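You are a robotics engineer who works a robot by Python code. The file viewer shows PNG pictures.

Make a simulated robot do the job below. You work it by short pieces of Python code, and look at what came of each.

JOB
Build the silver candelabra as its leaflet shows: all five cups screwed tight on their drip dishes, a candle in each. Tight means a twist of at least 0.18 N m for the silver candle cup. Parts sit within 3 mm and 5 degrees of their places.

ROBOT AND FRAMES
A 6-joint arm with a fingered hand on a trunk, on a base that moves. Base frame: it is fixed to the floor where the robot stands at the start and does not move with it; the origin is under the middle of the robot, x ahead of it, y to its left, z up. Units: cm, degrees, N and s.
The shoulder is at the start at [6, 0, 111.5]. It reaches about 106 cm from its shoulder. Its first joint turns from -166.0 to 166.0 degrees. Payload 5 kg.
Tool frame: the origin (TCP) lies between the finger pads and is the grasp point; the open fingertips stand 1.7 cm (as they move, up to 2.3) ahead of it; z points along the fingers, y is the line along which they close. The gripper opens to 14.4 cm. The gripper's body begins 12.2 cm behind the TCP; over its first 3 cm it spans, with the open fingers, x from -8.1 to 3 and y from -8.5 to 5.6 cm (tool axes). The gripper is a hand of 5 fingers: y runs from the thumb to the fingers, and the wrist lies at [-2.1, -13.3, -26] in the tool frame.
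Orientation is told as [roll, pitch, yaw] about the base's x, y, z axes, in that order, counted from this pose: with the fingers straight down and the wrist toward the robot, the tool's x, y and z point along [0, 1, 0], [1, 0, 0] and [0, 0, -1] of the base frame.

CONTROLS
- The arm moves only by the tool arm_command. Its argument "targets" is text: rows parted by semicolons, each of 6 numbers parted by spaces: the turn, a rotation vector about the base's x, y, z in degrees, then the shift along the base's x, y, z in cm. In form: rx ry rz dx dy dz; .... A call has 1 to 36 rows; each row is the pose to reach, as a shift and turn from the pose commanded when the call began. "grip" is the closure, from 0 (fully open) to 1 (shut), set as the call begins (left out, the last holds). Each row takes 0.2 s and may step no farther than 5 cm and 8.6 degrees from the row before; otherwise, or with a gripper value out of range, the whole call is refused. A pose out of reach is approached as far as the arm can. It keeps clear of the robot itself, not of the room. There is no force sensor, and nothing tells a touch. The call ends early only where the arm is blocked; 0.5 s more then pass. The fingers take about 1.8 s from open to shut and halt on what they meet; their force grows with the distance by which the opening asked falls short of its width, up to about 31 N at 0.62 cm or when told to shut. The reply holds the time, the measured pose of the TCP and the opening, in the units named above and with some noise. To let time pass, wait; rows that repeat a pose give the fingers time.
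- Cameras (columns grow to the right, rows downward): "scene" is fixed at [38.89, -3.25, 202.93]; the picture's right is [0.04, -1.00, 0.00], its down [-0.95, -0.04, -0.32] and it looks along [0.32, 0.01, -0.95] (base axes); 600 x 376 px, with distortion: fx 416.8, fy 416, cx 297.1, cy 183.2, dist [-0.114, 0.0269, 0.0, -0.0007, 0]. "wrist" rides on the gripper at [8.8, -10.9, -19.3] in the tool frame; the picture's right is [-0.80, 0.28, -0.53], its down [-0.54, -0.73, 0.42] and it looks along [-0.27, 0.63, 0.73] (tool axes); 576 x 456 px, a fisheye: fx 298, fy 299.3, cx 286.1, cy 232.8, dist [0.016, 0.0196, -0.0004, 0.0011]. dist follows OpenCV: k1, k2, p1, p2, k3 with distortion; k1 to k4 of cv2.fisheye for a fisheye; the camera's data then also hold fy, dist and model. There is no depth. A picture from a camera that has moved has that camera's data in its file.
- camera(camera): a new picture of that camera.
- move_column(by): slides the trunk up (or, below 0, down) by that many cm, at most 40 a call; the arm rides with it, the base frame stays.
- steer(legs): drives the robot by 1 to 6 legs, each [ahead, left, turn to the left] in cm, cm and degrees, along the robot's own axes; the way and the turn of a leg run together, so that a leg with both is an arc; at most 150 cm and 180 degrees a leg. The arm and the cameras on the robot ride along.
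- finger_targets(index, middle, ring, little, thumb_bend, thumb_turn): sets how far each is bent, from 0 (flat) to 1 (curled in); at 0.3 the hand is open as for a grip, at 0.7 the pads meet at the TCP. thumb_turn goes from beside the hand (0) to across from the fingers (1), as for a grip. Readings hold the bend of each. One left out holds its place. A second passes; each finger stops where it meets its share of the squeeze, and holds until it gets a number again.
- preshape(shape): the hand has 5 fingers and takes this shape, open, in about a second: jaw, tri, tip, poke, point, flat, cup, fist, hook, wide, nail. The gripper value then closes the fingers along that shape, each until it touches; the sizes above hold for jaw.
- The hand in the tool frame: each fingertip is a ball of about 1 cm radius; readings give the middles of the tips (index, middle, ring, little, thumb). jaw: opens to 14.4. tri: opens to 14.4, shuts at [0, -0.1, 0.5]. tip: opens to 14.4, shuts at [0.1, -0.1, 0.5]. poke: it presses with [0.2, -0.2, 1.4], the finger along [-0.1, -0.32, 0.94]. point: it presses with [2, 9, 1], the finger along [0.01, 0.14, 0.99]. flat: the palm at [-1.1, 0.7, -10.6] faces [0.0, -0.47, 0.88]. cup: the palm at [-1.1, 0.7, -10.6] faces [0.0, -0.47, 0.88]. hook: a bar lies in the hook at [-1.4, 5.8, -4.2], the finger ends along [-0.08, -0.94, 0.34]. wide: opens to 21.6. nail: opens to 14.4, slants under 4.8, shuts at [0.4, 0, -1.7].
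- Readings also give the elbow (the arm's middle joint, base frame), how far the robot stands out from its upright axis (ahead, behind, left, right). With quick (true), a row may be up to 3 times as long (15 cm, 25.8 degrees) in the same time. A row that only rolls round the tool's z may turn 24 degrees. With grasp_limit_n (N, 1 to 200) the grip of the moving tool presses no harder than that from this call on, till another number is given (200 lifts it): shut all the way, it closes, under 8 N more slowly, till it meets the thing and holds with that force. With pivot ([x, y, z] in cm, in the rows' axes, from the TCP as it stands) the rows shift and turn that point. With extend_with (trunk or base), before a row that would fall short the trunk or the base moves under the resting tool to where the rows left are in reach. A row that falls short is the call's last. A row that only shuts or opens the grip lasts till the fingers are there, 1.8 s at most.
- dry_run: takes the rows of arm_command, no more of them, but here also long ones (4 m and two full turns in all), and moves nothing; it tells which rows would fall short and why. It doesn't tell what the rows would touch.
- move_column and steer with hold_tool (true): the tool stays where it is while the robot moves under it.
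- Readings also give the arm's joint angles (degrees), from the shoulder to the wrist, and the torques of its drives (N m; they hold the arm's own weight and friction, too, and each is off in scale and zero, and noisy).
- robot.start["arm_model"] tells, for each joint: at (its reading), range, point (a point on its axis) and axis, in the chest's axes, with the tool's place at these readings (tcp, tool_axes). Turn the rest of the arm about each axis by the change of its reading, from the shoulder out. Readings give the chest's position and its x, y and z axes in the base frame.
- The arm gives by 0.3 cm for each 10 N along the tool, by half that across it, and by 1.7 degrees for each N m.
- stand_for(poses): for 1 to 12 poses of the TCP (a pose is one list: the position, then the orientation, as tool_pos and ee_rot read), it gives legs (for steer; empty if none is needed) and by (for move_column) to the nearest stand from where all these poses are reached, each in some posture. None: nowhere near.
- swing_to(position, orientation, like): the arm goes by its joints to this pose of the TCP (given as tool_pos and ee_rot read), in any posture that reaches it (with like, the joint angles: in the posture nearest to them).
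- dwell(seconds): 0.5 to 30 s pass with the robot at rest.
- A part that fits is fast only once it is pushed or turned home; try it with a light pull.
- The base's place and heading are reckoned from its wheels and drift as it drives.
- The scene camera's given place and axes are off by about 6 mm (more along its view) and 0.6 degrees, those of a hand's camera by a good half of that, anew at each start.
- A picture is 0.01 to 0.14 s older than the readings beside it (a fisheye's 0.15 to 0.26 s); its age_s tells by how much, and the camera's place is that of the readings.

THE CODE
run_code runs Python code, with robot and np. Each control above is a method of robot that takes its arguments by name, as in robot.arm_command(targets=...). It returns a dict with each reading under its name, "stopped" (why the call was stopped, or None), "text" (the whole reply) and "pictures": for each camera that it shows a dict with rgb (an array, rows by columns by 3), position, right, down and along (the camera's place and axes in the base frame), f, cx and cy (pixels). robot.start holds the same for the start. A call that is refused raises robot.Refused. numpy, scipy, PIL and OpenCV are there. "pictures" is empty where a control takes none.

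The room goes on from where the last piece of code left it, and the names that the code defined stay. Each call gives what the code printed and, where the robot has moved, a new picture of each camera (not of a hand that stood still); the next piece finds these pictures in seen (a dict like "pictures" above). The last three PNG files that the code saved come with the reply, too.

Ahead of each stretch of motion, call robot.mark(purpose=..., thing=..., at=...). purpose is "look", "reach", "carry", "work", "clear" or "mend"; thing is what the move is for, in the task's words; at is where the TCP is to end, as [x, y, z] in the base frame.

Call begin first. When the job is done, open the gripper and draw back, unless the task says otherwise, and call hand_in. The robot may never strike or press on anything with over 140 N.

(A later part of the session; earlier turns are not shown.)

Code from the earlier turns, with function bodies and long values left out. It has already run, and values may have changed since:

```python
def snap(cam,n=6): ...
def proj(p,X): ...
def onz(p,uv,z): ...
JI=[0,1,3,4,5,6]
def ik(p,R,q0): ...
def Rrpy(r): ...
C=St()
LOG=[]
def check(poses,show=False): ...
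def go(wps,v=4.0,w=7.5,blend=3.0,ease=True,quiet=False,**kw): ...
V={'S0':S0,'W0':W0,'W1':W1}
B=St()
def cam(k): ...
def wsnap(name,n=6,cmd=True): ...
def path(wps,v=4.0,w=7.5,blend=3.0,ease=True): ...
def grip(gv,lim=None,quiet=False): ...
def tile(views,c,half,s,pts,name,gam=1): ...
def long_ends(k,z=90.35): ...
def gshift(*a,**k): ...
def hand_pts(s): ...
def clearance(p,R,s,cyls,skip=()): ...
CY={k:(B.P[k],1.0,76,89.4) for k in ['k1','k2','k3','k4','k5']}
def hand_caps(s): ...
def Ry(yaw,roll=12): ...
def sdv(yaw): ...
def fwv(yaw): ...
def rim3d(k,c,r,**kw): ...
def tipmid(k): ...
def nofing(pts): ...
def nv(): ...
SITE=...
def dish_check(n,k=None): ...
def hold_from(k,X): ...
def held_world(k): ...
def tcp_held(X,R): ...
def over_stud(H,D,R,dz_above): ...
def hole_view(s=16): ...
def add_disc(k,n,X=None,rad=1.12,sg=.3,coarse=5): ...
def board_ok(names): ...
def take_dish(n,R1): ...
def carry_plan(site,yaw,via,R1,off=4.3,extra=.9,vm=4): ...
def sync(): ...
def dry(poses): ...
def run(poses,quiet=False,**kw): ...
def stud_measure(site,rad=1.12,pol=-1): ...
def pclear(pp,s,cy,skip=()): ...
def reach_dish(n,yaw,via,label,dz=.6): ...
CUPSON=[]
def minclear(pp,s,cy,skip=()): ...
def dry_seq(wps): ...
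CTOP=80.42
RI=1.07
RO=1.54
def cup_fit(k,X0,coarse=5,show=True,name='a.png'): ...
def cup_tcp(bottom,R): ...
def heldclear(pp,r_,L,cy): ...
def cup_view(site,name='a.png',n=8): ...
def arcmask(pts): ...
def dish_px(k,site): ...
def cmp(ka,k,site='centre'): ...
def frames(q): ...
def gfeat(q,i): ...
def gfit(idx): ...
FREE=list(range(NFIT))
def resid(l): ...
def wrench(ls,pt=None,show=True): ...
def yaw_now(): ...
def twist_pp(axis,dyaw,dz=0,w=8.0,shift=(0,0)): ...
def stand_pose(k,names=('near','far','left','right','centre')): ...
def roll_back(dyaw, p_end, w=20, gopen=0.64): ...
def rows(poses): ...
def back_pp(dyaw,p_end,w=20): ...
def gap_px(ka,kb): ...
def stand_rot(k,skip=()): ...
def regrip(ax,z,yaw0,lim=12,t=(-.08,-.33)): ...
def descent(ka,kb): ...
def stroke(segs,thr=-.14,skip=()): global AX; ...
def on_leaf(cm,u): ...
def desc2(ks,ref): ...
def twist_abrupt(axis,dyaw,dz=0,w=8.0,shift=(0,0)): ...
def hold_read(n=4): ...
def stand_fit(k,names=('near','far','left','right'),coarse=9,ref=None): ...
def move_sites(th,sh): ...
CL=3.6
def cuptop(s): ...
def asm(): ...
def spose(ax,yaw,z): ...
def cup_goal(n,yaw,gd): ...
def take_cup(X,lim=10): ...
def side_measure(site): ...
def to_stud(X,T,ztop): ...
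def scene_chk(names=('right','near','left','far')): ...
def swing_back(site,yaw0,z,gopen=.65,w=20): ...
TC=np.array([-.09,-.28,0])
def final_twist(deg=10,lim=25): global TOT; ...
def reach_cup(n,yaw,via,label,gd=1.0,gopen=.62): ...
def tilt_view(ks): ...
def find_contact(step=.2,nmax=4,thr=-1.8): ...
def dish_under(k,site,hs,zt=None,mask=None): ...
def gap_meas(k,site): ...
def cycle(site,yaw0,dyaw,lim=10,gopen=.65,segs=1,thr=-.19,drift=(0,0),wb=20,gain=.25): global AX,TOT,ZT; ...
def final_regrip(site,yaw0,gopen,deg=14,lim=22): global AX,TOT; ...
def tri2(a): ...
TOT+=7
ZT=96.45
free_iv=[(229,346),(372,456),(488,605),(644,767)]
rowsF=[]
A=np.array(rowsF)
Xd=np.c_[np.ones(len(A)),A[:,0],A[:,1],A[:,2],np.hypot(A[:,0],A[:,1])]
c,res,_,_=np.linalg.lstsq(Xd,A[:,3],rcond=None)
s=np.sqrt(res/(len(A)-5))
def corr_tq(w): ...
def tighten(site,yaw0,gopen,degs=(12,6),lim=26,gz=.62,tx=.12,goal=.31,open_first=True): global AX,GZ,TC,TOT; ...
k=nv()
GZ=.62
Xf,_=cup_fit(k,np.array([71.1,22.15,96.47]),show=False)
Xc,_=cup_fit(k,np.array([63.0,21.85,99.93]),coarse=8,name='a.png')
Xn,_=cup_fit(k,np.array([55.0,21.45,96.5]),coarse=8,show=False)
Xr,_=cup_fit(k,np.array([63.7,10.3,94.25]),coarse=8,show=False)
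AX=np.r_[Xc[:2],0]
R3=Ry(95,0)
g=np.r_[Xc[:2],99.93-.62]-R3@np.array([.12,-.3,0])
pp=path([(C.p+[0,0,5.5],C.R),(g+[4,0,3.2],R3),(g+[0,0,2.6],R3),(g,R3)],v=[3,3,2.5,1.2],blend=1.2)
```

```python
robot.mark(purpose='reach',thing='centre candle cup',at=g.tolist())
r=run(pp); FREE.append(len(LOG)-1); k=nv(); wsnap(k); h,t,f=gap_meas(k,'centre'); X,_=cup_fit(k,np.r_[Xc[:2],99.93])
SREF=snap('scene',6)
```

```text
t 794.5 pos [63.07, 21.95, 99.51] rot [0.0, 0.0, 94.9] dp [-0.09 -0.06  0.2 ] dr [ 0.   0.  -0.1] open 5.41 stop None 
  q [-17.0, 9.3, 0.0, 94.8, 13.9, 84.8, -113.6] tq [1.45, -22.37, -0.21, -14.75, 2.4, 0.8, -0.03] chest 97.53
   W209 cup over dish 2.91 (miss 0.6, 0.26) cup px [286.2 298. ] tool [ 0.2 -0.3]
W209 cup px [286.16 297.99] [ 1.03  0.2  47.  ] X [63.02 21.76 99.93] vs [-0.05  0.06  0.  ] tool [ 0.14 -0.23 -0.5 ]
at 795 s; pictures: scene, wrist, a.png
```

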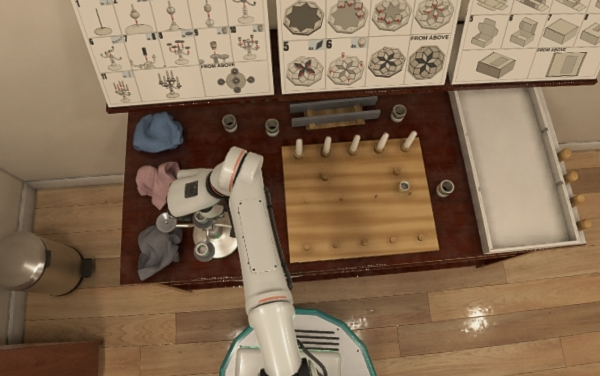

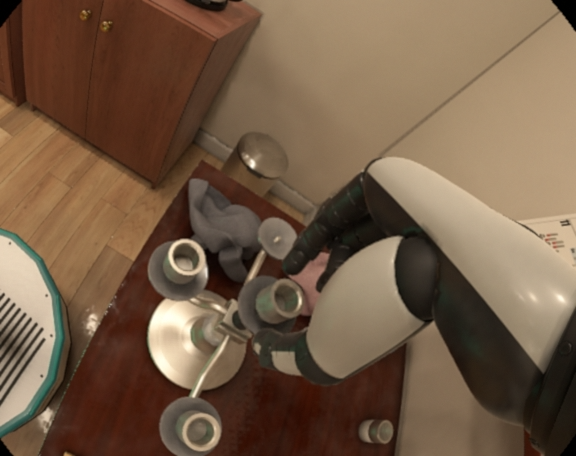

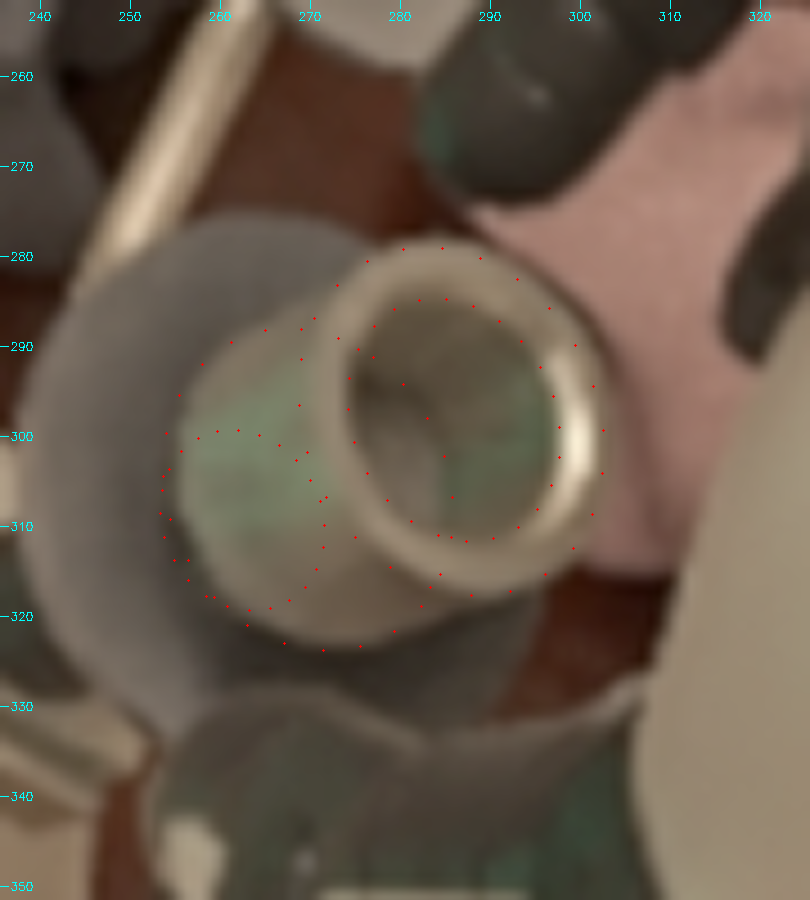

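```python
robot.mark(purpose='work',thing='centre candle cup',at=C.p.tolist())
r=grip(1.0,27,quiet=True); wrench(LOG[-1:]); a=C.p+C.R@np.array([.12,-.3,0])
r=run(twist_pp(a,-17,-.28,w=5,shift=C.R[:2,0]*.1),quiet=True); w=hold_read(3); print('  corrected %.3f'%corr_tq(w),(C.R.T@w[:3]).round(1),LOG[-1]['fingertips'][0],LOG[-1]['fingertips'][4])
k=nv(); wsnap(k); Xn2,_=cup_fit(k,Xn,coarse=8,show=False); Xr2,_=cup_fit(k,Xr,coarse=8,show=False); X2,_=cup_fit(k,X)
```

```text
on cup: F [ 1.  -0.4  2. ] Mz -0.068 +- 0.067 resid [ 0.39 -1.48 -0.81  0.11 -0.22  0.01]
[-0.01, -0.13, -0.2, -0.25]
  on cup: F [-0.5  0.7 -3.9] Mz -0.137 +- 0.044 resid [-0.35  2.28  1.69 -0.25  0.1   0.13]
  corrected -0.095 [0.7 0.6 3.9] [0.13, 1.98, 0.5] [0.32, -2.33, 0.4]
W210 cup px [175.9 282.6] [ 1.06  0.31 48.  ] X [55.06 21.3  96.5 ] vs [-0.19  0.02  0.  ] tool [ 7.76 -2.37  2.74]
W210 cup px [239.8  441.78] [ 1.03  0.2  48.  ] X [63.46 10.36 94.25] vs [-0.02  0.03  0.  ] tool [ -2.73 -11.34   4.96]
W210 cup px [287.95 298.3 ] [ 1.01  0.16 48.  ] X [63.01 21.74 99.93] vs [-0.01 -0.03  0.  ] tool [ 0.07 -0.28 -0.68]
at 800 s; pictures: scene, wrist, a.png
```

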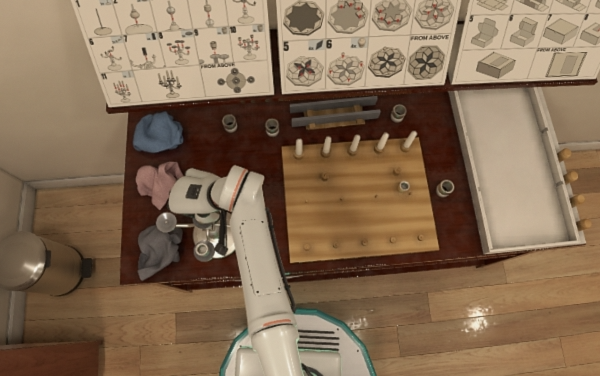

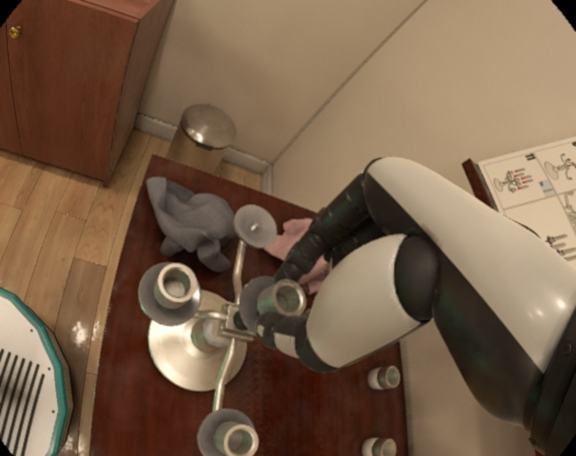

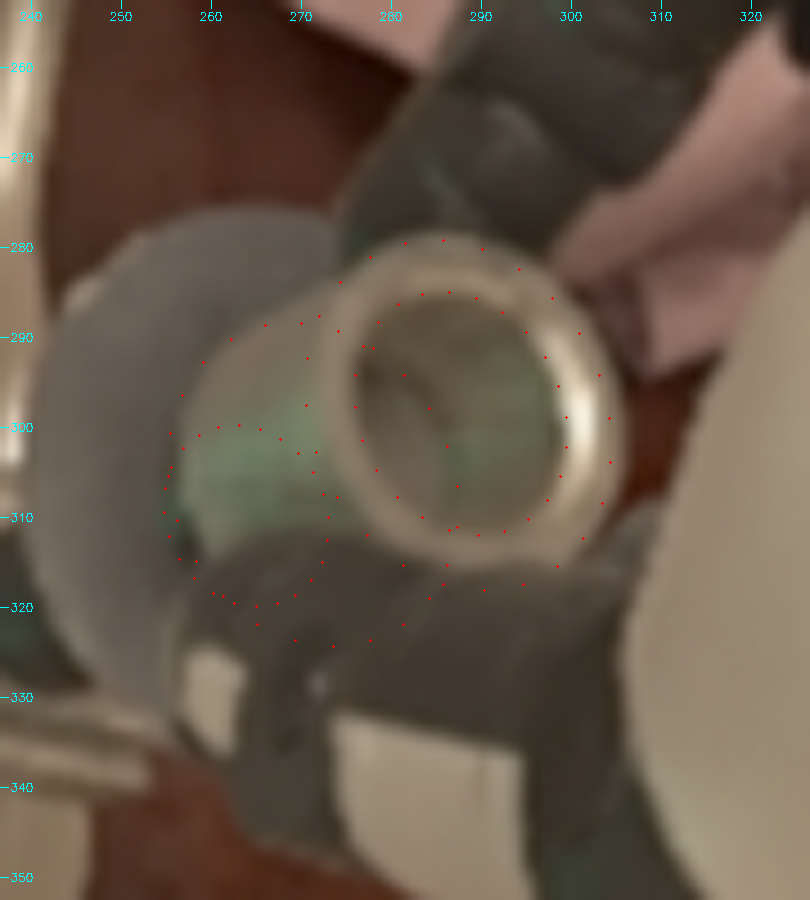

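```python
r=run(twist_pp(a+C.R[:,0]*.05,-9,-.05,w=4),quiet=True); w=hold_read(3); print('  corrected %.3f'%corr_tq(w),(C.R.T@w[:3]).round(1),LOG[-1]['fingertips'][0],LOG[-1]['fingertips'][4])
k=nv(); wsnap(k); Xn2,_=cup_fit(k,Xn2,coarse=8,show=False); X2,_=cup_fit(k,X)
```

```text
[-0.49, -0.42, -0.41, -0.35]
  on cup: F [ 0.8 -0.8 -3.8] Mz -0.425 +- 0.044 resid [ 0.78  1.98  1.54 -0.57 -0.36  0.23]
  corrected -0.356 [-1.  -0.4  3.8] [0.13, 1.98, 0.5] [0.1, -2.41, 0.4]
W211 cup px [174.74 296.61] [ 1.05  0.28 48.  ] X [55.07 21.25 96.5 ] vs [ 0.01 -0.04  0.  ] tool [ 7.32 -3.4   2.72]
W211 cup px [288.45 298.14] [ 1.01  0.18 48.  ] X [62.97 21.65 99.93] vs [-0.05 -0.11  0.  ] tool [ 0.07 -0.27 -0.73]
at 803 s; pictures: scene, wrist, a.png
```

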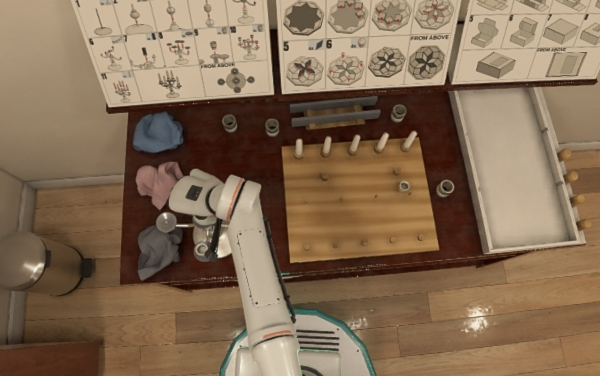

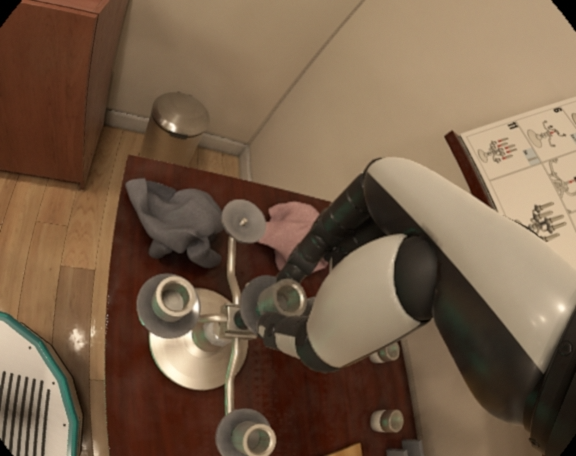

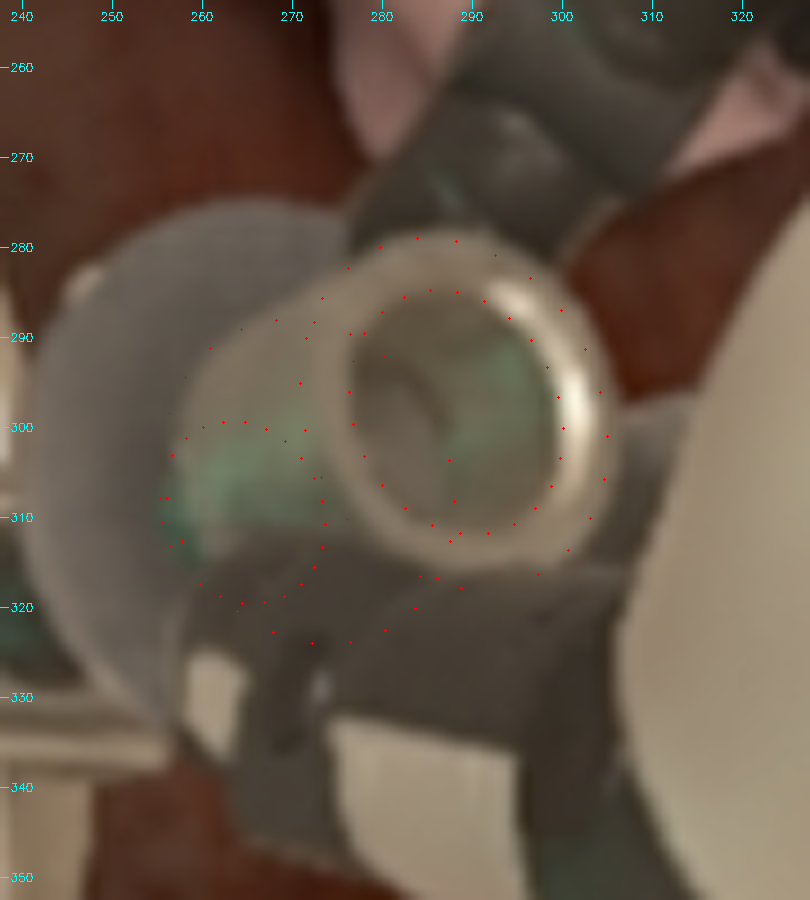

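```python
robot.mark(purpose='clear',thing='centre candle cup',at=(C.p+[0,0,4]).tolist())
r=grip(.62,12); FREE.append(len(LOG)-1)
k=nv(); wsnap(k,8); KC=k; X2,_=cup_fit(k,X,show=False); A_,B_=stand_fit(k,('left',))
B.P['c3']=np.array([80.15,-35.09,CTOP]); CY['c3']=(B.P['c3'],1.6,76,80.5)
CY['Sblock']=(np.array([85.9,-33.4,0]),1.2,76,80.6)
for yaw in (50,55,60,65,70,75,80):
    g,R1=cup_goal('c3',yaw,1.0); q,e=ik(g,R1,np.array([36,50,0,60,10,90,-130.]))
    print('  ',yaw,q[JI].round(0),round(e,2),clearance(g,R1,3.75,{k_:v for k_,v in CY.items() if k_!='c3'}))
```

```text
t 804.5 pos [63.14, 21.88, 99.24] rot [-0.3, -0.1, 68.7] dp [-0.04 -0.06  0.26] dr [-0.  -0.3 -0.3] open 5.43 stop None 
  q [-19.3, 0.1, 0.0, 105.9, 17.8, 62.1, -82.3] tq [1.12, -19.34, -0.02, -15.62, 1.8, -0.25, 0.12] chest 97.56
W212 cup px [288.82 296.53] [ 1.02  0.17 45.  ] X [63.   21.77 99.93] vs [-0.02  0.01  0.  ] tool [ 0.11 -0.18 -0.81]
   left [62.76 33.52 91.06] [0.61 0.07] [ 1.01  0.19 60.  ]
   50 [  36.   49.   64.   16.   83. -125.] 0.0 (np.float64(0.85), 'peg', 10)
   55 [  36.   51.   60.   13.   88. -130.] 0.0 (np.float64(0.79), 'peg', 10)
   60 [  36.   54.   55.   10.   94. -134.] 0.0 (np.float64(0.76), 'peg', 10)
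   65 [  36.   56.   51.    6.  100. -139.] 0.0 (np.float64(0.75), 'peg', 10)
   70 [  35.   59.   46.    2.  106. -144.] 0.0 (np.float64(0.76), 'peg', 10)
   75 [  35.   62.   40.   -2.  112. -150.] 0.0 (np.float64(0.79), 'peg', 10)
   80 [  34.   66.   33.   -7.  120. -156.] 0.0 (np.float64(0.85), 'peg', 10)
at 805 s; pictures: scene, wrist
```

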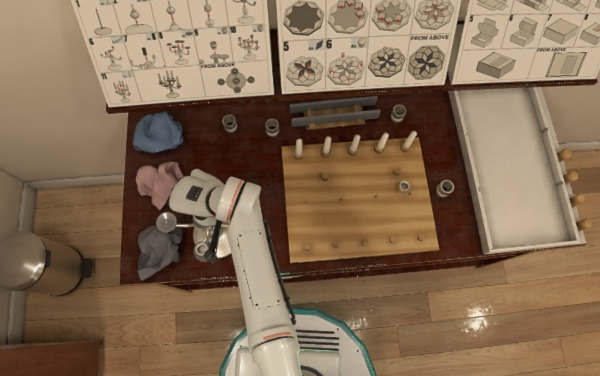

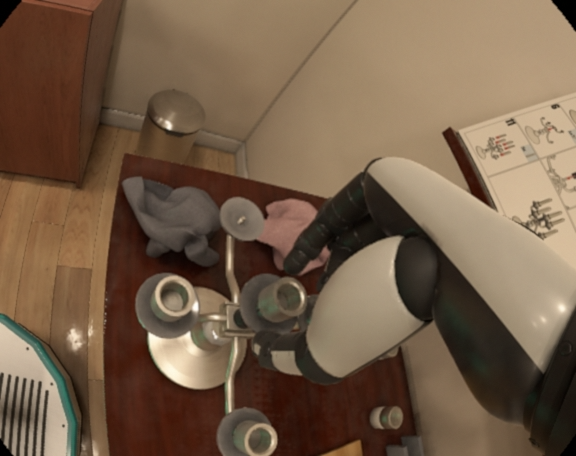

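```python
via=[(C.p+[0,0,3.6],C.R),(np.array([67,10,102]),Ry(67,0)),(np.array([76,-20,94]),Ry(62,0))]
R1,k,X=reach_cup('c3',60,via,'candle cup for the left arm',gd=.8)
```

```text
check: rows 24 max step 8.1 end [  36.   53.    0.   55.    9.   94. -134.] min|J6| 64.0 ok
(True, 'every row is in reach') [(0.96, 'peg', 10, 22), (0.97, 'peg', 10, 21), (1.02, 'peg', 10, 20), (1.3, 'peg', 10, 19)]
t 810.1 pos [80.21, -34.86, 80.17] rot [0.0, 0.1, 59.7] dp [-0.   -0.06  0.07] dr [-0.1  0.1 -0.3] open 5.43 stop None 
  q [35.9, 52.3, 0.0, 56.7, 9.8, 93.3, -133.9] tq [0.91, -36.49, -0.1, -13.84, 2.24, 1.43, 0.07] chest 97.5
W213 cup px [287.35 300.85] [ 1.01  0.2  45.  ] X [ 80.23 -35.15  80.42] vs [ 0.08 -0.06  0.  ] tool [-0.15 -0.26 -0.25]
at 810 s; pictures: scene, wrist, a.png
```

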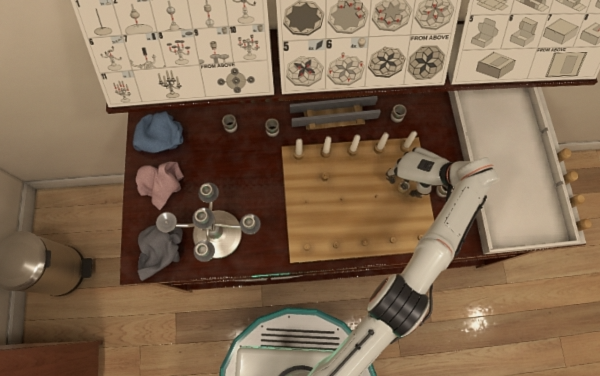

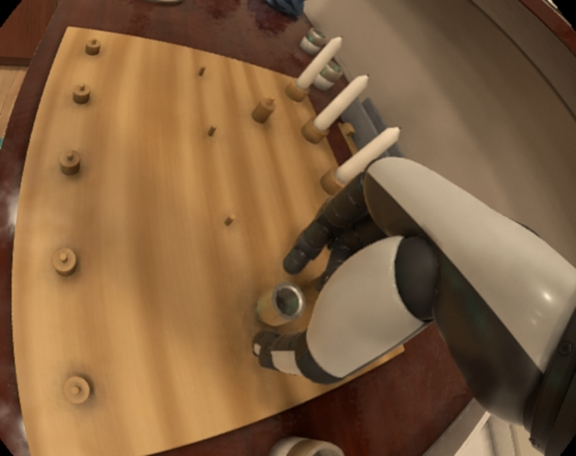

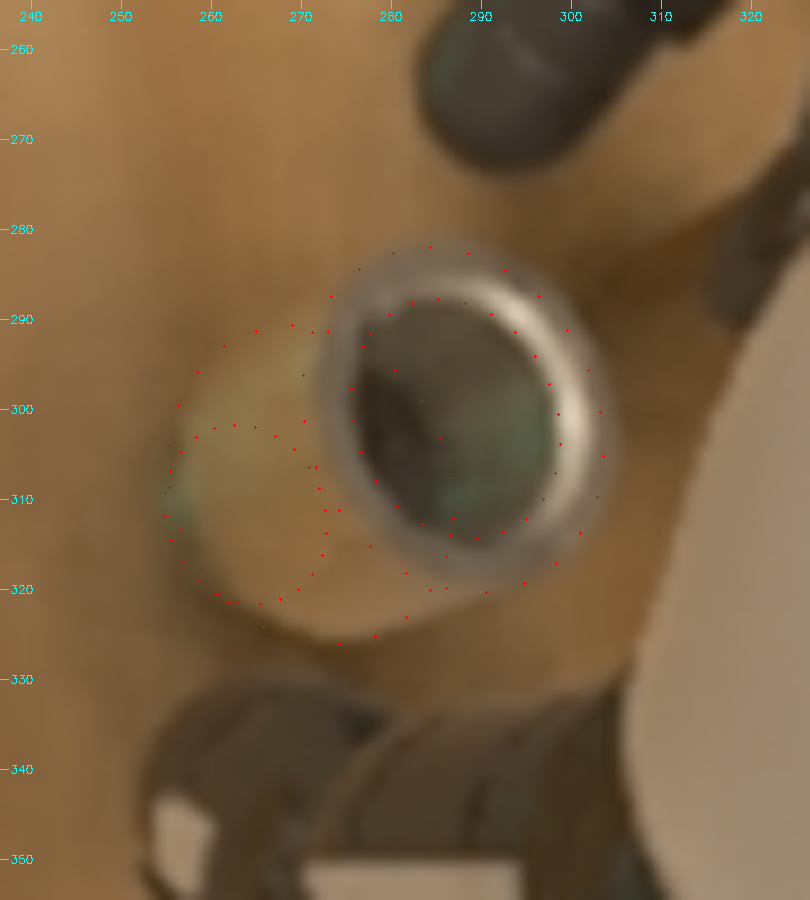

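```python
k,X=take_cup(X); CY.pop('c3',None)
SITE['near']=np.array([55.06,21.3,92.55]); SITE['far']=np.array([70.98,22.1,92.55]); SITE['centre']=np.array([63.0,21.75,96.0]); SITE['right']=np.array([63.47,10.33,90.3]); SITE['left']=np.array([62.65,33.35,90.25])
yaw=140; R2=Ry(yaw,0); ST=SITE['left']+[0,0,1.06]
tgt=cup_tcp(ST+3.2*sdv(yaw)+[0,0,1.2],R2)
wps=[(C.p+[0,0,2],R1),(C.p+[-2.5,1.5,9],R1),(np.array([73,-12,98]),Ry(80,0)),(np.array([70,14,103]),Ry(105,0)),(np.array([69,28,103]),Ry(122,0)),(tgt+[1.2,0,3.0],Ry(137,0)),(tgt,R2)]
pp=path(wps,v=[1.5,3.5,4.2,4.2,4.2,3.5,2],blend=2.5); check(pp,True); print(dry(pp))
cy={**asm(),**CY}; print(minclear(pp,2.3,cy)); print(heldclear(pp,RO,CL,cy))
```

```text
t 812.0 pos [80.22, -34.88, 80.18] rot [0.0, 0.1, 59.7] dp [ 0.01 -0.08  0.08] dr [-0.1  0.1 -0.3] open 2.5 stop None 
  q [35.9, 52.3, 0.0, 56.7, 9.7, 93.4, -133.9] tq [1.26, -36.38, 0.14, -13.68, 2.35, 1.54, 0.07] chest 97.5
[0.15, 2.13, 0.64] [0.06, -2.52, 0.38]
W214 cup px [288.98 300.93] [ 0.98  0.2  38.  ] X [ 80.39 -35.17  80.42] vs [ 0.16 -0.02  0.  ] tool [-0.29 -0.19 -0.25]
check: rows 28 max step 6.6 end [ -31.   41.    0.   53.   -6.  120. -149.] min|J6| 95.0 ok
(True, 'every row is in reach')
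[(1.75, 'peg', 10, 0), (2.99, 'Sblock', 0, 1), (3.24, 'd_left', 10, 26), (3.24, 'd_left', 10, 27)]
[(1.16, 'd_left', 27), (1.17, 'd_left', 26), (1.18, 's_left', 26), (1.18, 's_left', 27), (1.22, 'peg', 0), (1.24, 'd_left', 25)]
at 812 s; pictures: scene, wrist, b.png
```

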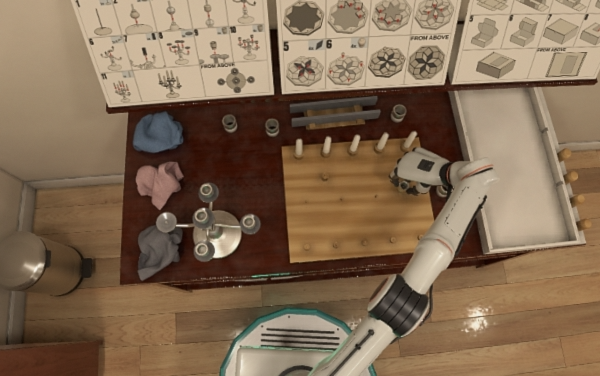

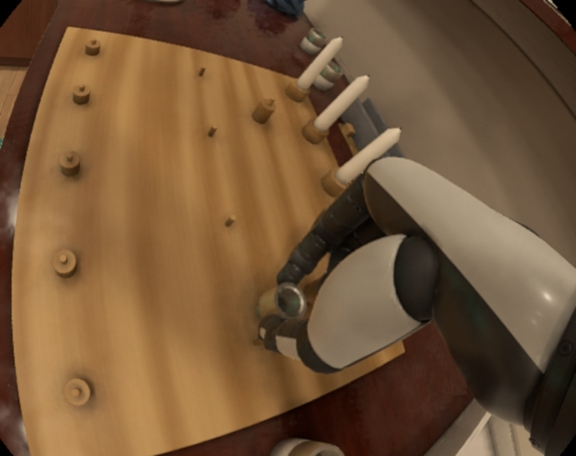

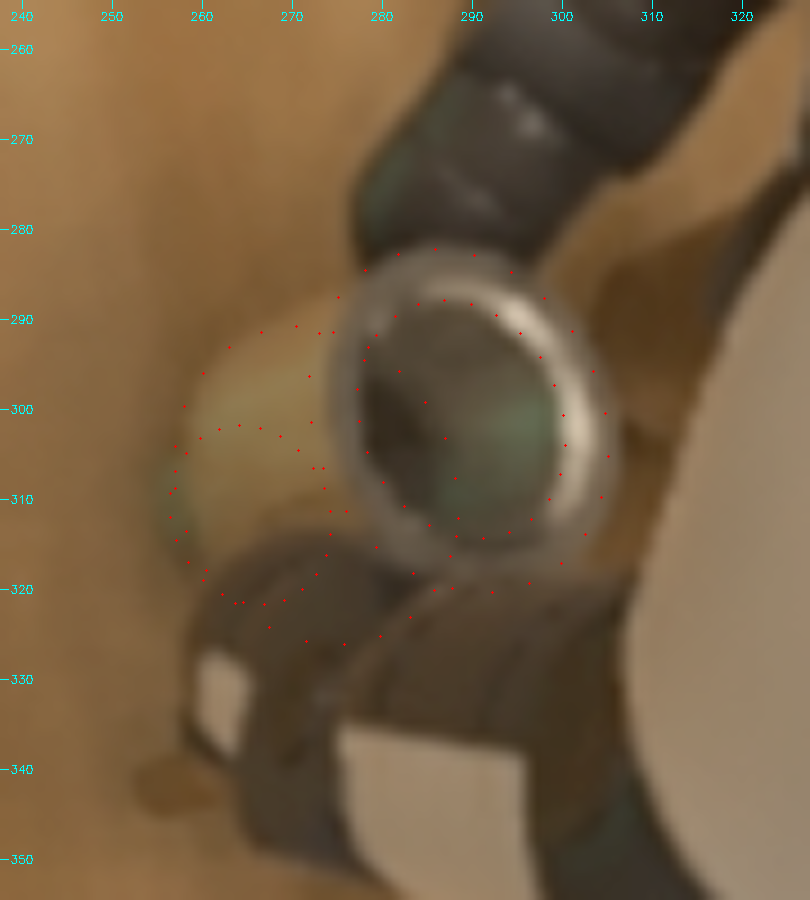

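```python
robot.mark(purpose='carry',thing='candle cup for the left arm',at=cup_tcp(ST,R2).tolist())
r=run(pp); k,X,Dn=side_measure('left'); u2=proj(cam(k),Dn)[0]
for nm,c_,rr in (('centre',[63.0,21.75,99.93],RI),('near',[55.06,21.3,96.5],RI)):
    try: cup_fit(k,np.array(c_),coarse=8,show=False)
    except Exception as e: print(e)
```

```text
t 818.1 pos [64.4, 35.85, 95.99] rot [0.0, -0.1, 139.9] dp [0.02 0.15 0.13] dr [ 0.1  0.1 -0.1] open 2.52 stop None 
  q [-31.0, 41.0, 0.0, 53.6, -5.9, 120.2, -149.1] tq [0.82, -33.63, 0.0, -13.7, 2.43, 1.81, 0.15] chest 97.54
W215 cup px [289.21 300.78] [ 0.99  0.17 46.  ] X [64.71 36.01 96.21] vs [-0.01  0.03  0.  ] tool [-0.3  -0.17 -0.25]
  dish [62.67 33.25 91.31] [ 0.02 -0.1   0.  ] [ 1.    0.17 59.  ]
W215 cup px [ 88.17 300.07] [ 1.07  0.32 42.  ] X [63.33 21.83 99.93] vs [0.33 0.08 0.  ] tool [11.42 -8.24 -4.01]
W215 cup px [ 77.04 195.47] [ 1.04  0.21 47.  ] X [55.43 21.42 96.5 ] vs [0.37 0.12 0.  ] tool [16.83 -2.48 -0.57]
at 818 s; pictures: scene, wrist, a.png, b.png
```

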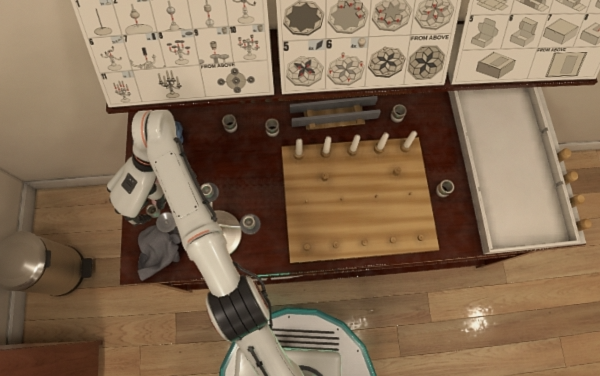

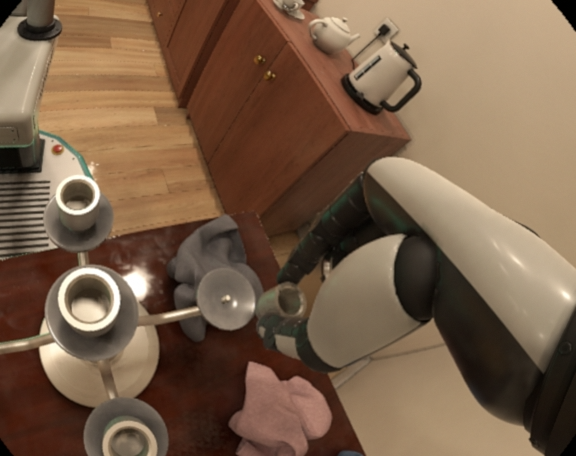

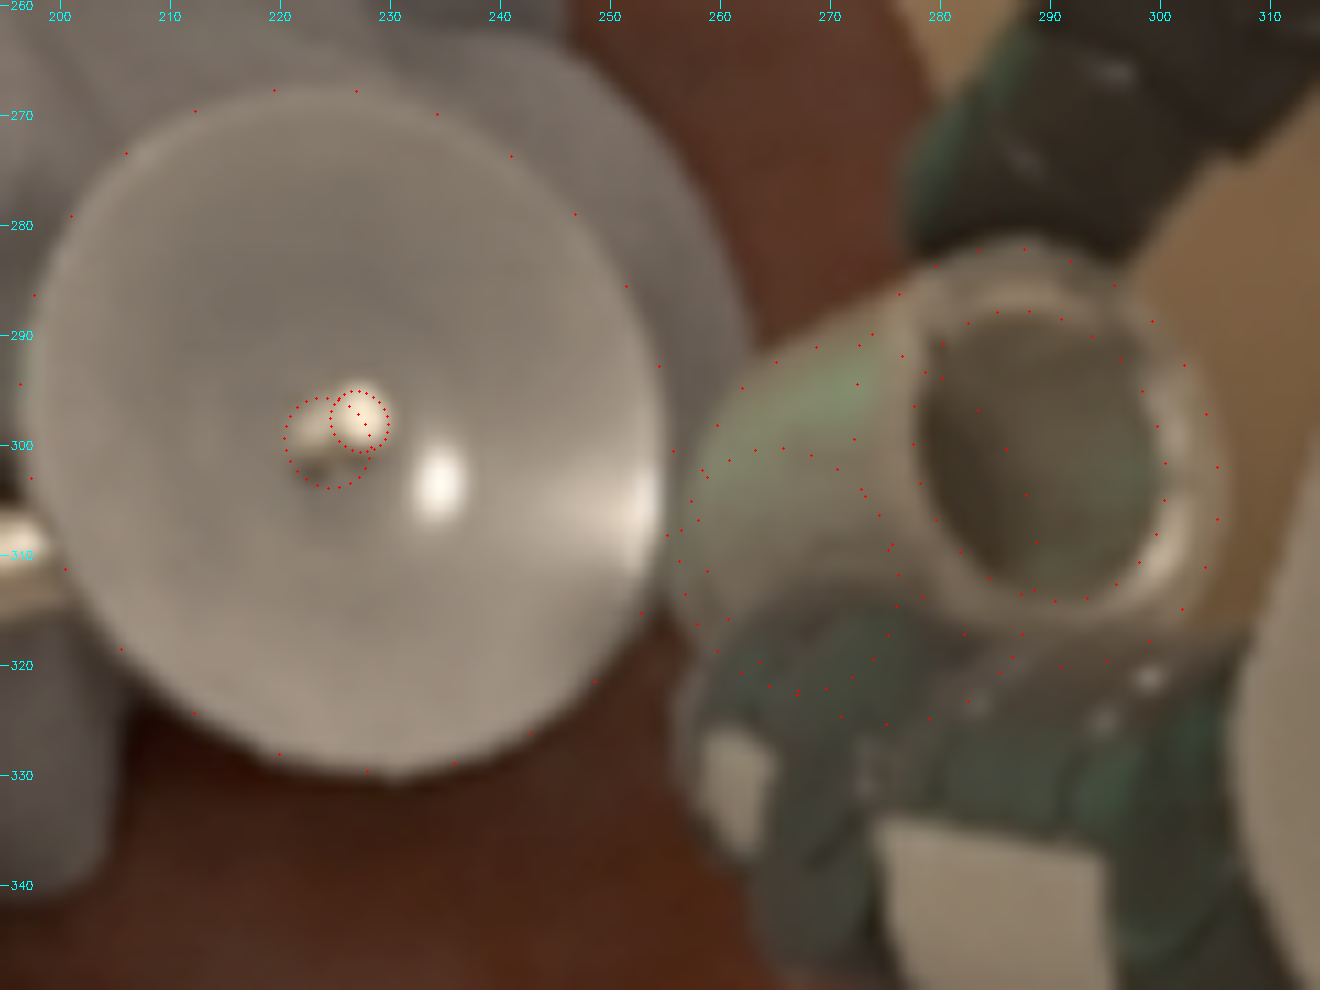

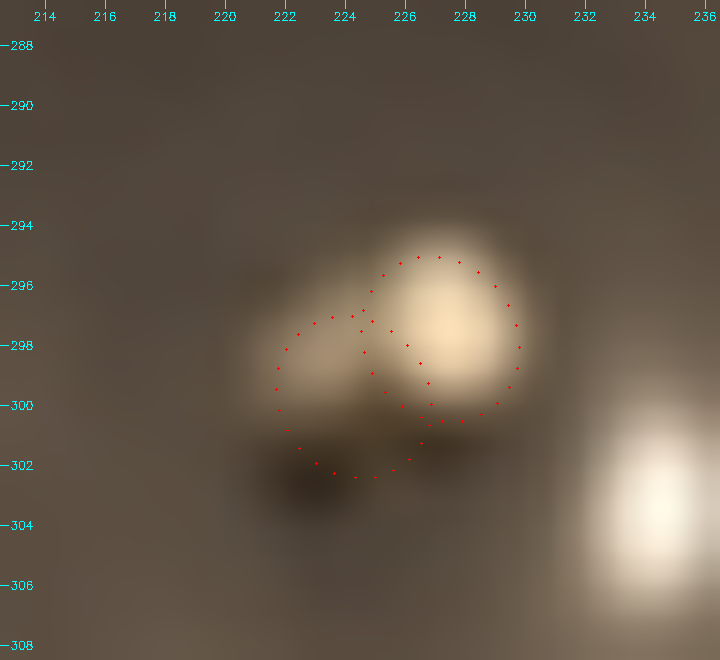

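```python
cm=cam(k); T=(onz(cm,np.array([227.5,297.3]),91.45)+onz(cm,u2,91.28))/2; print(T)
w=to_stud(X+C.R[:,0]*.08,T,95.42); k,X=cup_view('left'); o=dish_under(k,'left',(X[2]-91.15,X[2]-91.35))
```

```text
[62.66352664 33.24356359 91.365     ]
t 820.7 pos [62.24, 33.09, 95.06] rot [0.0, -0.1, 139.8] dp [-0.14  0.09 -0.02] dr [ 0.1  0.1 -0.2] open 2.52 stop None 
  q [-29.7, 34.1, 0.0, 66.1, -3.2, 114.5, -149.9] tq [1.41, -30.72, 0.02, -13.72, 2.28, 2.04, 0.04] chest 97.54
  on cup: F [-0.2 -0.4  0.8] Mz 0.052 +- 0.071 resid [ 0.53 -0.3  -0.05  0.1   0.17 -0.03]
W216 cup px [289.17 300.8 ] [ 0.99  0.17 40.  ] X [62.69 33.16 95.3 ] vs [ 0. -0.  0.] tool [-0.3  -0.17 -0.25]
   shift px in hand [-0.04  0.01]
  h 4.145357027835601 dish-cup world [0.02 0.06] tool [-0.06  0.02] px [264.6 312.4] [ 1.01  0.28 26.  ]
  h 3.9453570278356125 dish-cup world [ 0.05 -0.06] tool [ 0.02 -0.08] px [264.6 312.5] [ 1.01  0.28 27.  ]
at 821 s; pictures: scene, wrist, a.png
```

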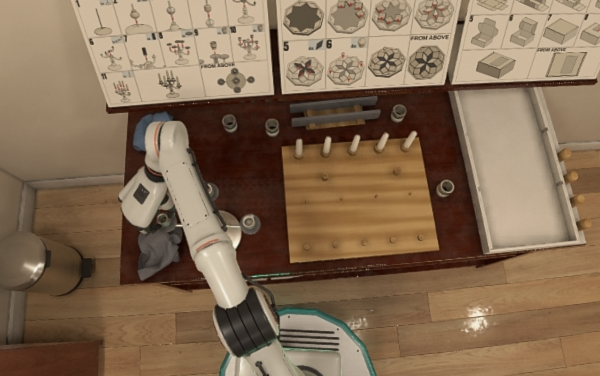

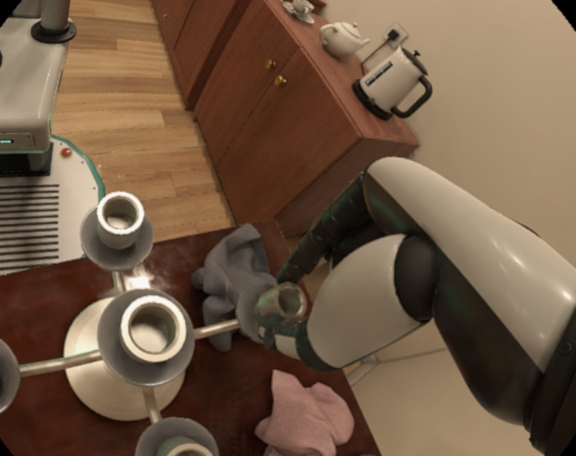

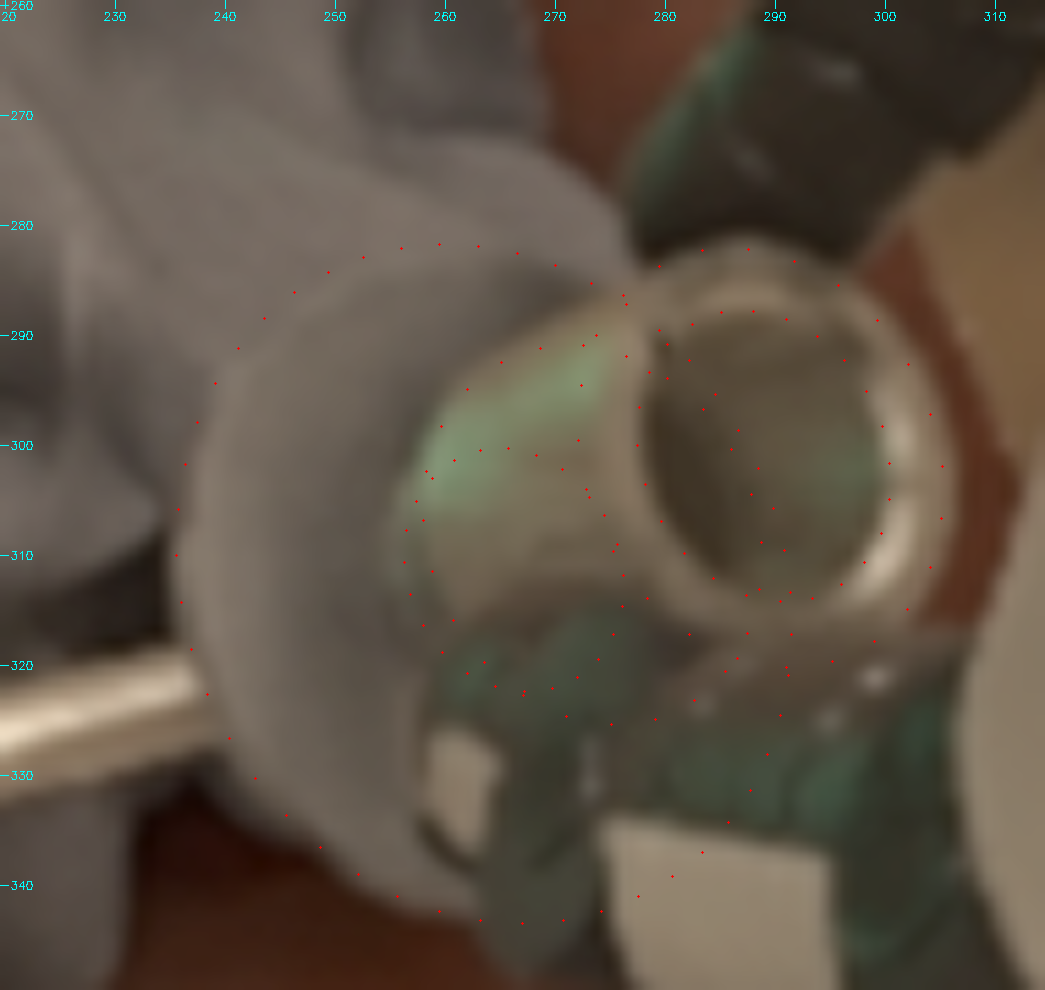

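```python
hold_from(k,X); sh=-.08*C.R[:,0]
r=go([(C.p+sh+[0,0,-.1],C.R),(C.p+sh+[0,0,-.6],C.R)],v=.3,blend=0); wrench(LOG[-1:]); w=find_contact(nmax=3); k,X=cup_view('left'); o=dish_under(k,'left',(3.3,3.85))
```

```text
t 822.1 pos [62.48, 33.15, 94.51] rot [0.0, -0.1, 139.8] dp [0.05 0.09 0.03] dr [ 0.1  0.1 -0.2] open 2.44 stop None 
  q [-29.8, 34.4, 0.0, 66.4, -2.8, 113.8, -149.9] tq [0.87, -31.14, 0.36, -13.55, 2.21, 1.92, 0.04] chest 97.54
  on cup: F [-0.1 -0.2  0.6] Mz 0.057 +- 0.071 resid [-0.01 -0.63  0.1   0.03  0.05 -0.03]
  on cup: F [ 1.4 -1.4  0.2] Mz 0.040 +- 0.071 resid [ 1.33 -0.08 -0.23 -0.48 -0.35 -0.06]
   z 94.28 [62.38, 33.05, 94.5]
  on cup: F [ 1.5 -0.  -2.9] Mz 0.047 +- 0.071 resid [ 0.9   2.27  0.27 -0.49 -0.66 -0.16]
   z 94.08 [62.26, 33.02, 94.38]
W217 cup px [289.74 300.57] [ 1.01  0.13 46.  ] X [62.68 33.23 94.54] vs [-0.01  0.06  0.  ] tool [-0.34 -0.13 -0.25]
   shift px in hand [ 0.57 -0.22]
  h 3.3 dish-cup world [-0.07 -0.18] tool [ 0.18 -0.06] px [267.2 309.6] [ 0.97  0.27 18.  ]
  h 3.85 dish-cup world [ 0.02 -0.17] tool [ 0.12 -0.13] px [264.6 312. ] [ 0.88  0.27 25.  ]
at 824 s; pictures: scene, wrist, a.png
```

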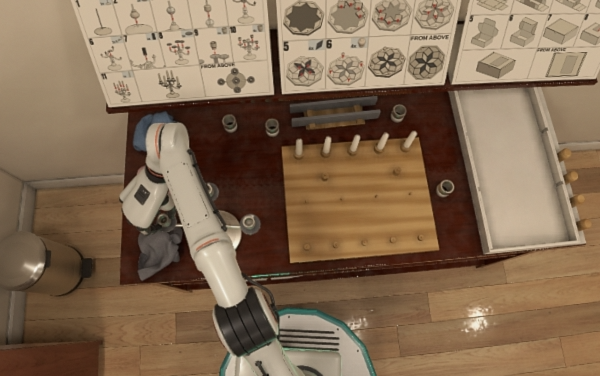

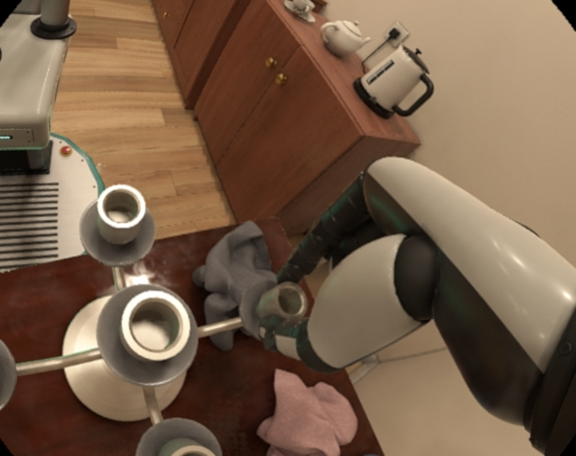

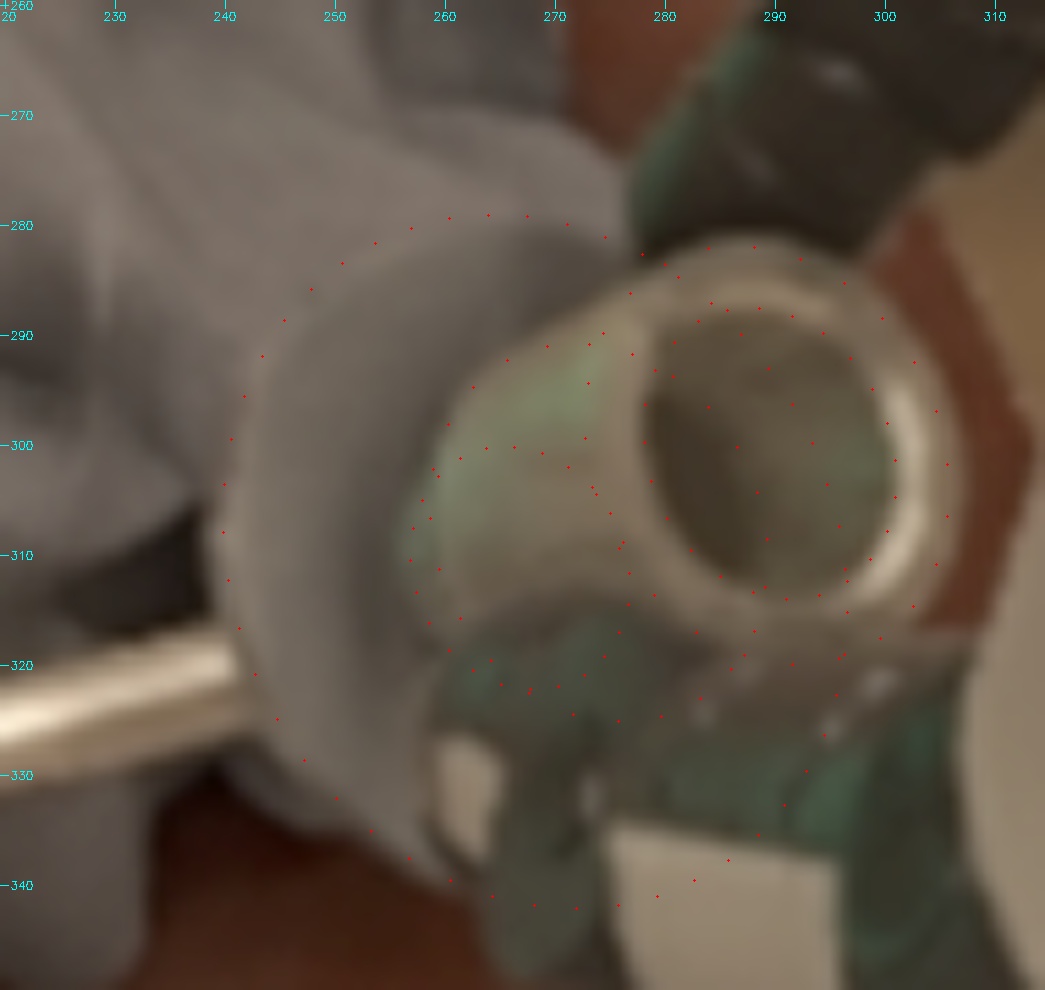

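```python
import inspect
print(C.p, yaw_now(), C.last.get('tool_pos'), C.last.get('ee_rot'))
print(AX,TOT,ZT,GZ,TC)
```

```text
[62.43473454 33.0619049  94.0761062 ] 140.0 [62.26, 33.02, 94.38] [0.1, -0.1, 139.7]
[63.06347074 21.70037193  0.        ] 1562.0 96.45 0.62 [-0.09 -0.28  0.  ]
at 824 s; pictures: none, as the robot has not moved
```

```python
AX=C.p+C.R@np.array([-.25,-.2,0]); print(AX)
pp=twist_pp(AX,-220,+.2,w=8.5)
print(minclear(pp,1.6) if False else '', dry(pp)[0], len(pp))
robot.mark(purpose='work',thing='silver candle cup',at=[float(x) for x in pp[-1][0]])
r=run(pp); TOT=220; ZT=94.6; GZ=.52; TC=np.array([-.09,-.28,0])
w=hold_read(2)
k=nv(); wsnap(k); print(gap_meas(k,'left'))
```

```text
[62.74864033 33.12485849 94.0761062 ]
 True 29
t 830.0 pos [62.88, 33.09, 94.53] rot [0.3, -0.5, -80.3] dp [-0.15  0.12  0.25] dr [-0.4 -0.4 -0.3] open 2.52 stop None 
  q [-52.1, 37.2, 0.0, 62.2, -77.7, 134.0, 81.3] tq [3.65, -31.35, 0.31, -12.55, -3.38, -0.38, 0.12] chest 97.49
[0.03, -0.02, -0.0]
  on cup: F [ 0.7 -5.7  1.5] Mz -0.002 +- 0.041 resid [ 2.8  -0.55  0.57 -1.25 -0.06  0.1 ]
   W218 cup over dish 3.36 (miss 0.9, 0.21) cup px [287.6 302.7] tool [-0.08 -0.54]
(np.float64(3.3649999999987585), array([-0.08387947, -0.54032092, -0.52519293]), (array([287.55171971, 302.68907964]), np.float64(1.0163728260547535), np.float64(0.19243292881012075), 46))
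at 831 s; pictures: scene, wrist
```

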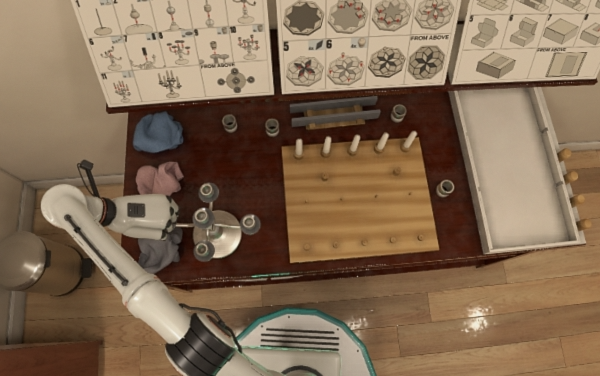

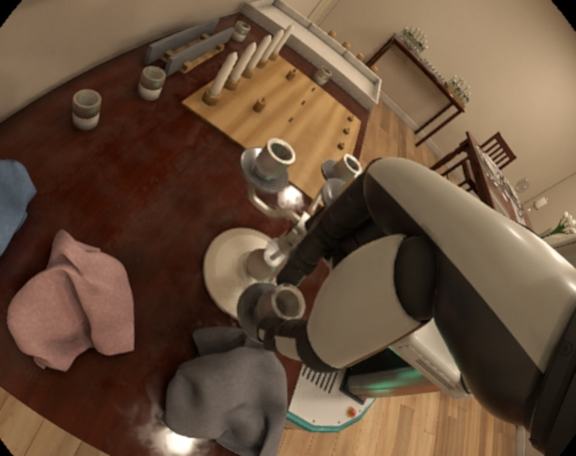

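```python
from PIL import Image
def big(k,x0,y0,x1,y1,s=5):
    im=Image.fromarray(V[k]['rgb']).crop((x0,y0,x1,y1)); return im.resize((im.width*s,im.height*s),Image.BICUBIC)
a=big('W217',225,255,345,375); b=big('W218',225,255,345,375)
im=Image.new('RGB',(1200,600)); im.paste(a,(0,0)); im.paste(b,(600,0)); im.save('cmp.png')
```

```text
at 831 s; pictures: cmp.png
```

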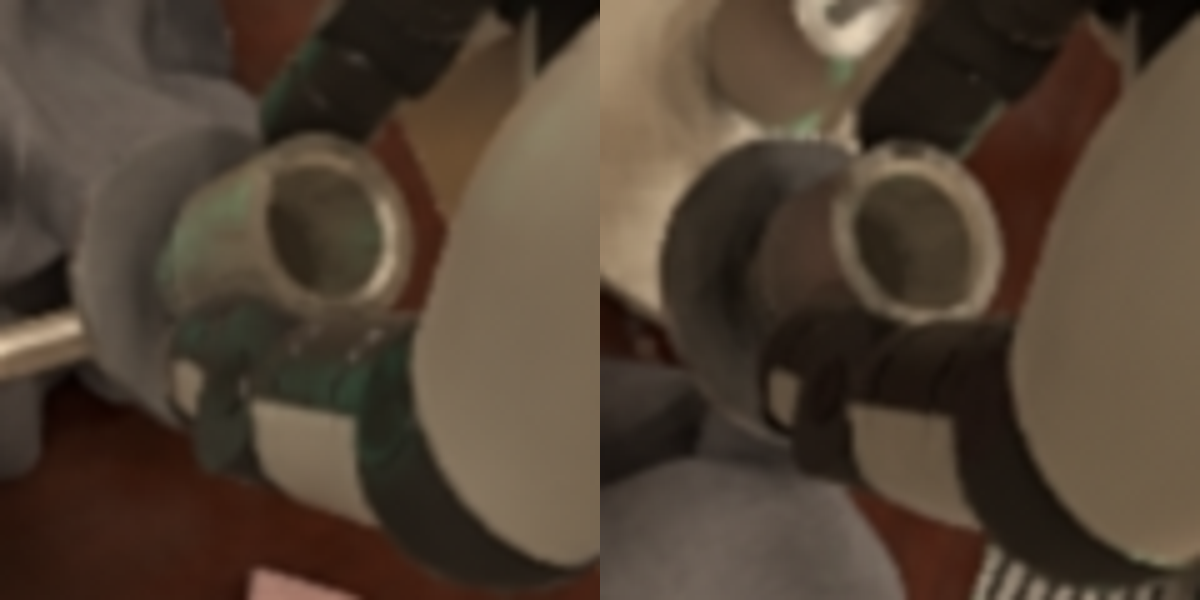

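```python
AX=np.array([62.75,33.36,0.]); ZT=94.56
h,w,hit=cycle('left',140,220,lim=10)
print(AX, w[:3], C.p, C.last['tool_pos'])
```

```text
W219 cup over dish 3.30 (miss 2.0, 0.34) cup px [286.  298.5] tool [ 0.15 -0.29]
   recentred [-0.14 -0.19]
  on cup: F [-0.8 -3.9  1.1] Mz 0.002 +- 0.057 resid [ 1.52 -0.04  0.31 -0.53  0.3  -0.04]
TOT 440 t 845.1
[62.7138297  33.31159029  0.        ] [-0.83665493 -3.85416375  1.05938692] [62.78597735 32.96433498 93.99111111] [62.85, 33.06, 94.1]
at 845 s; pictures: scene, wrist
```

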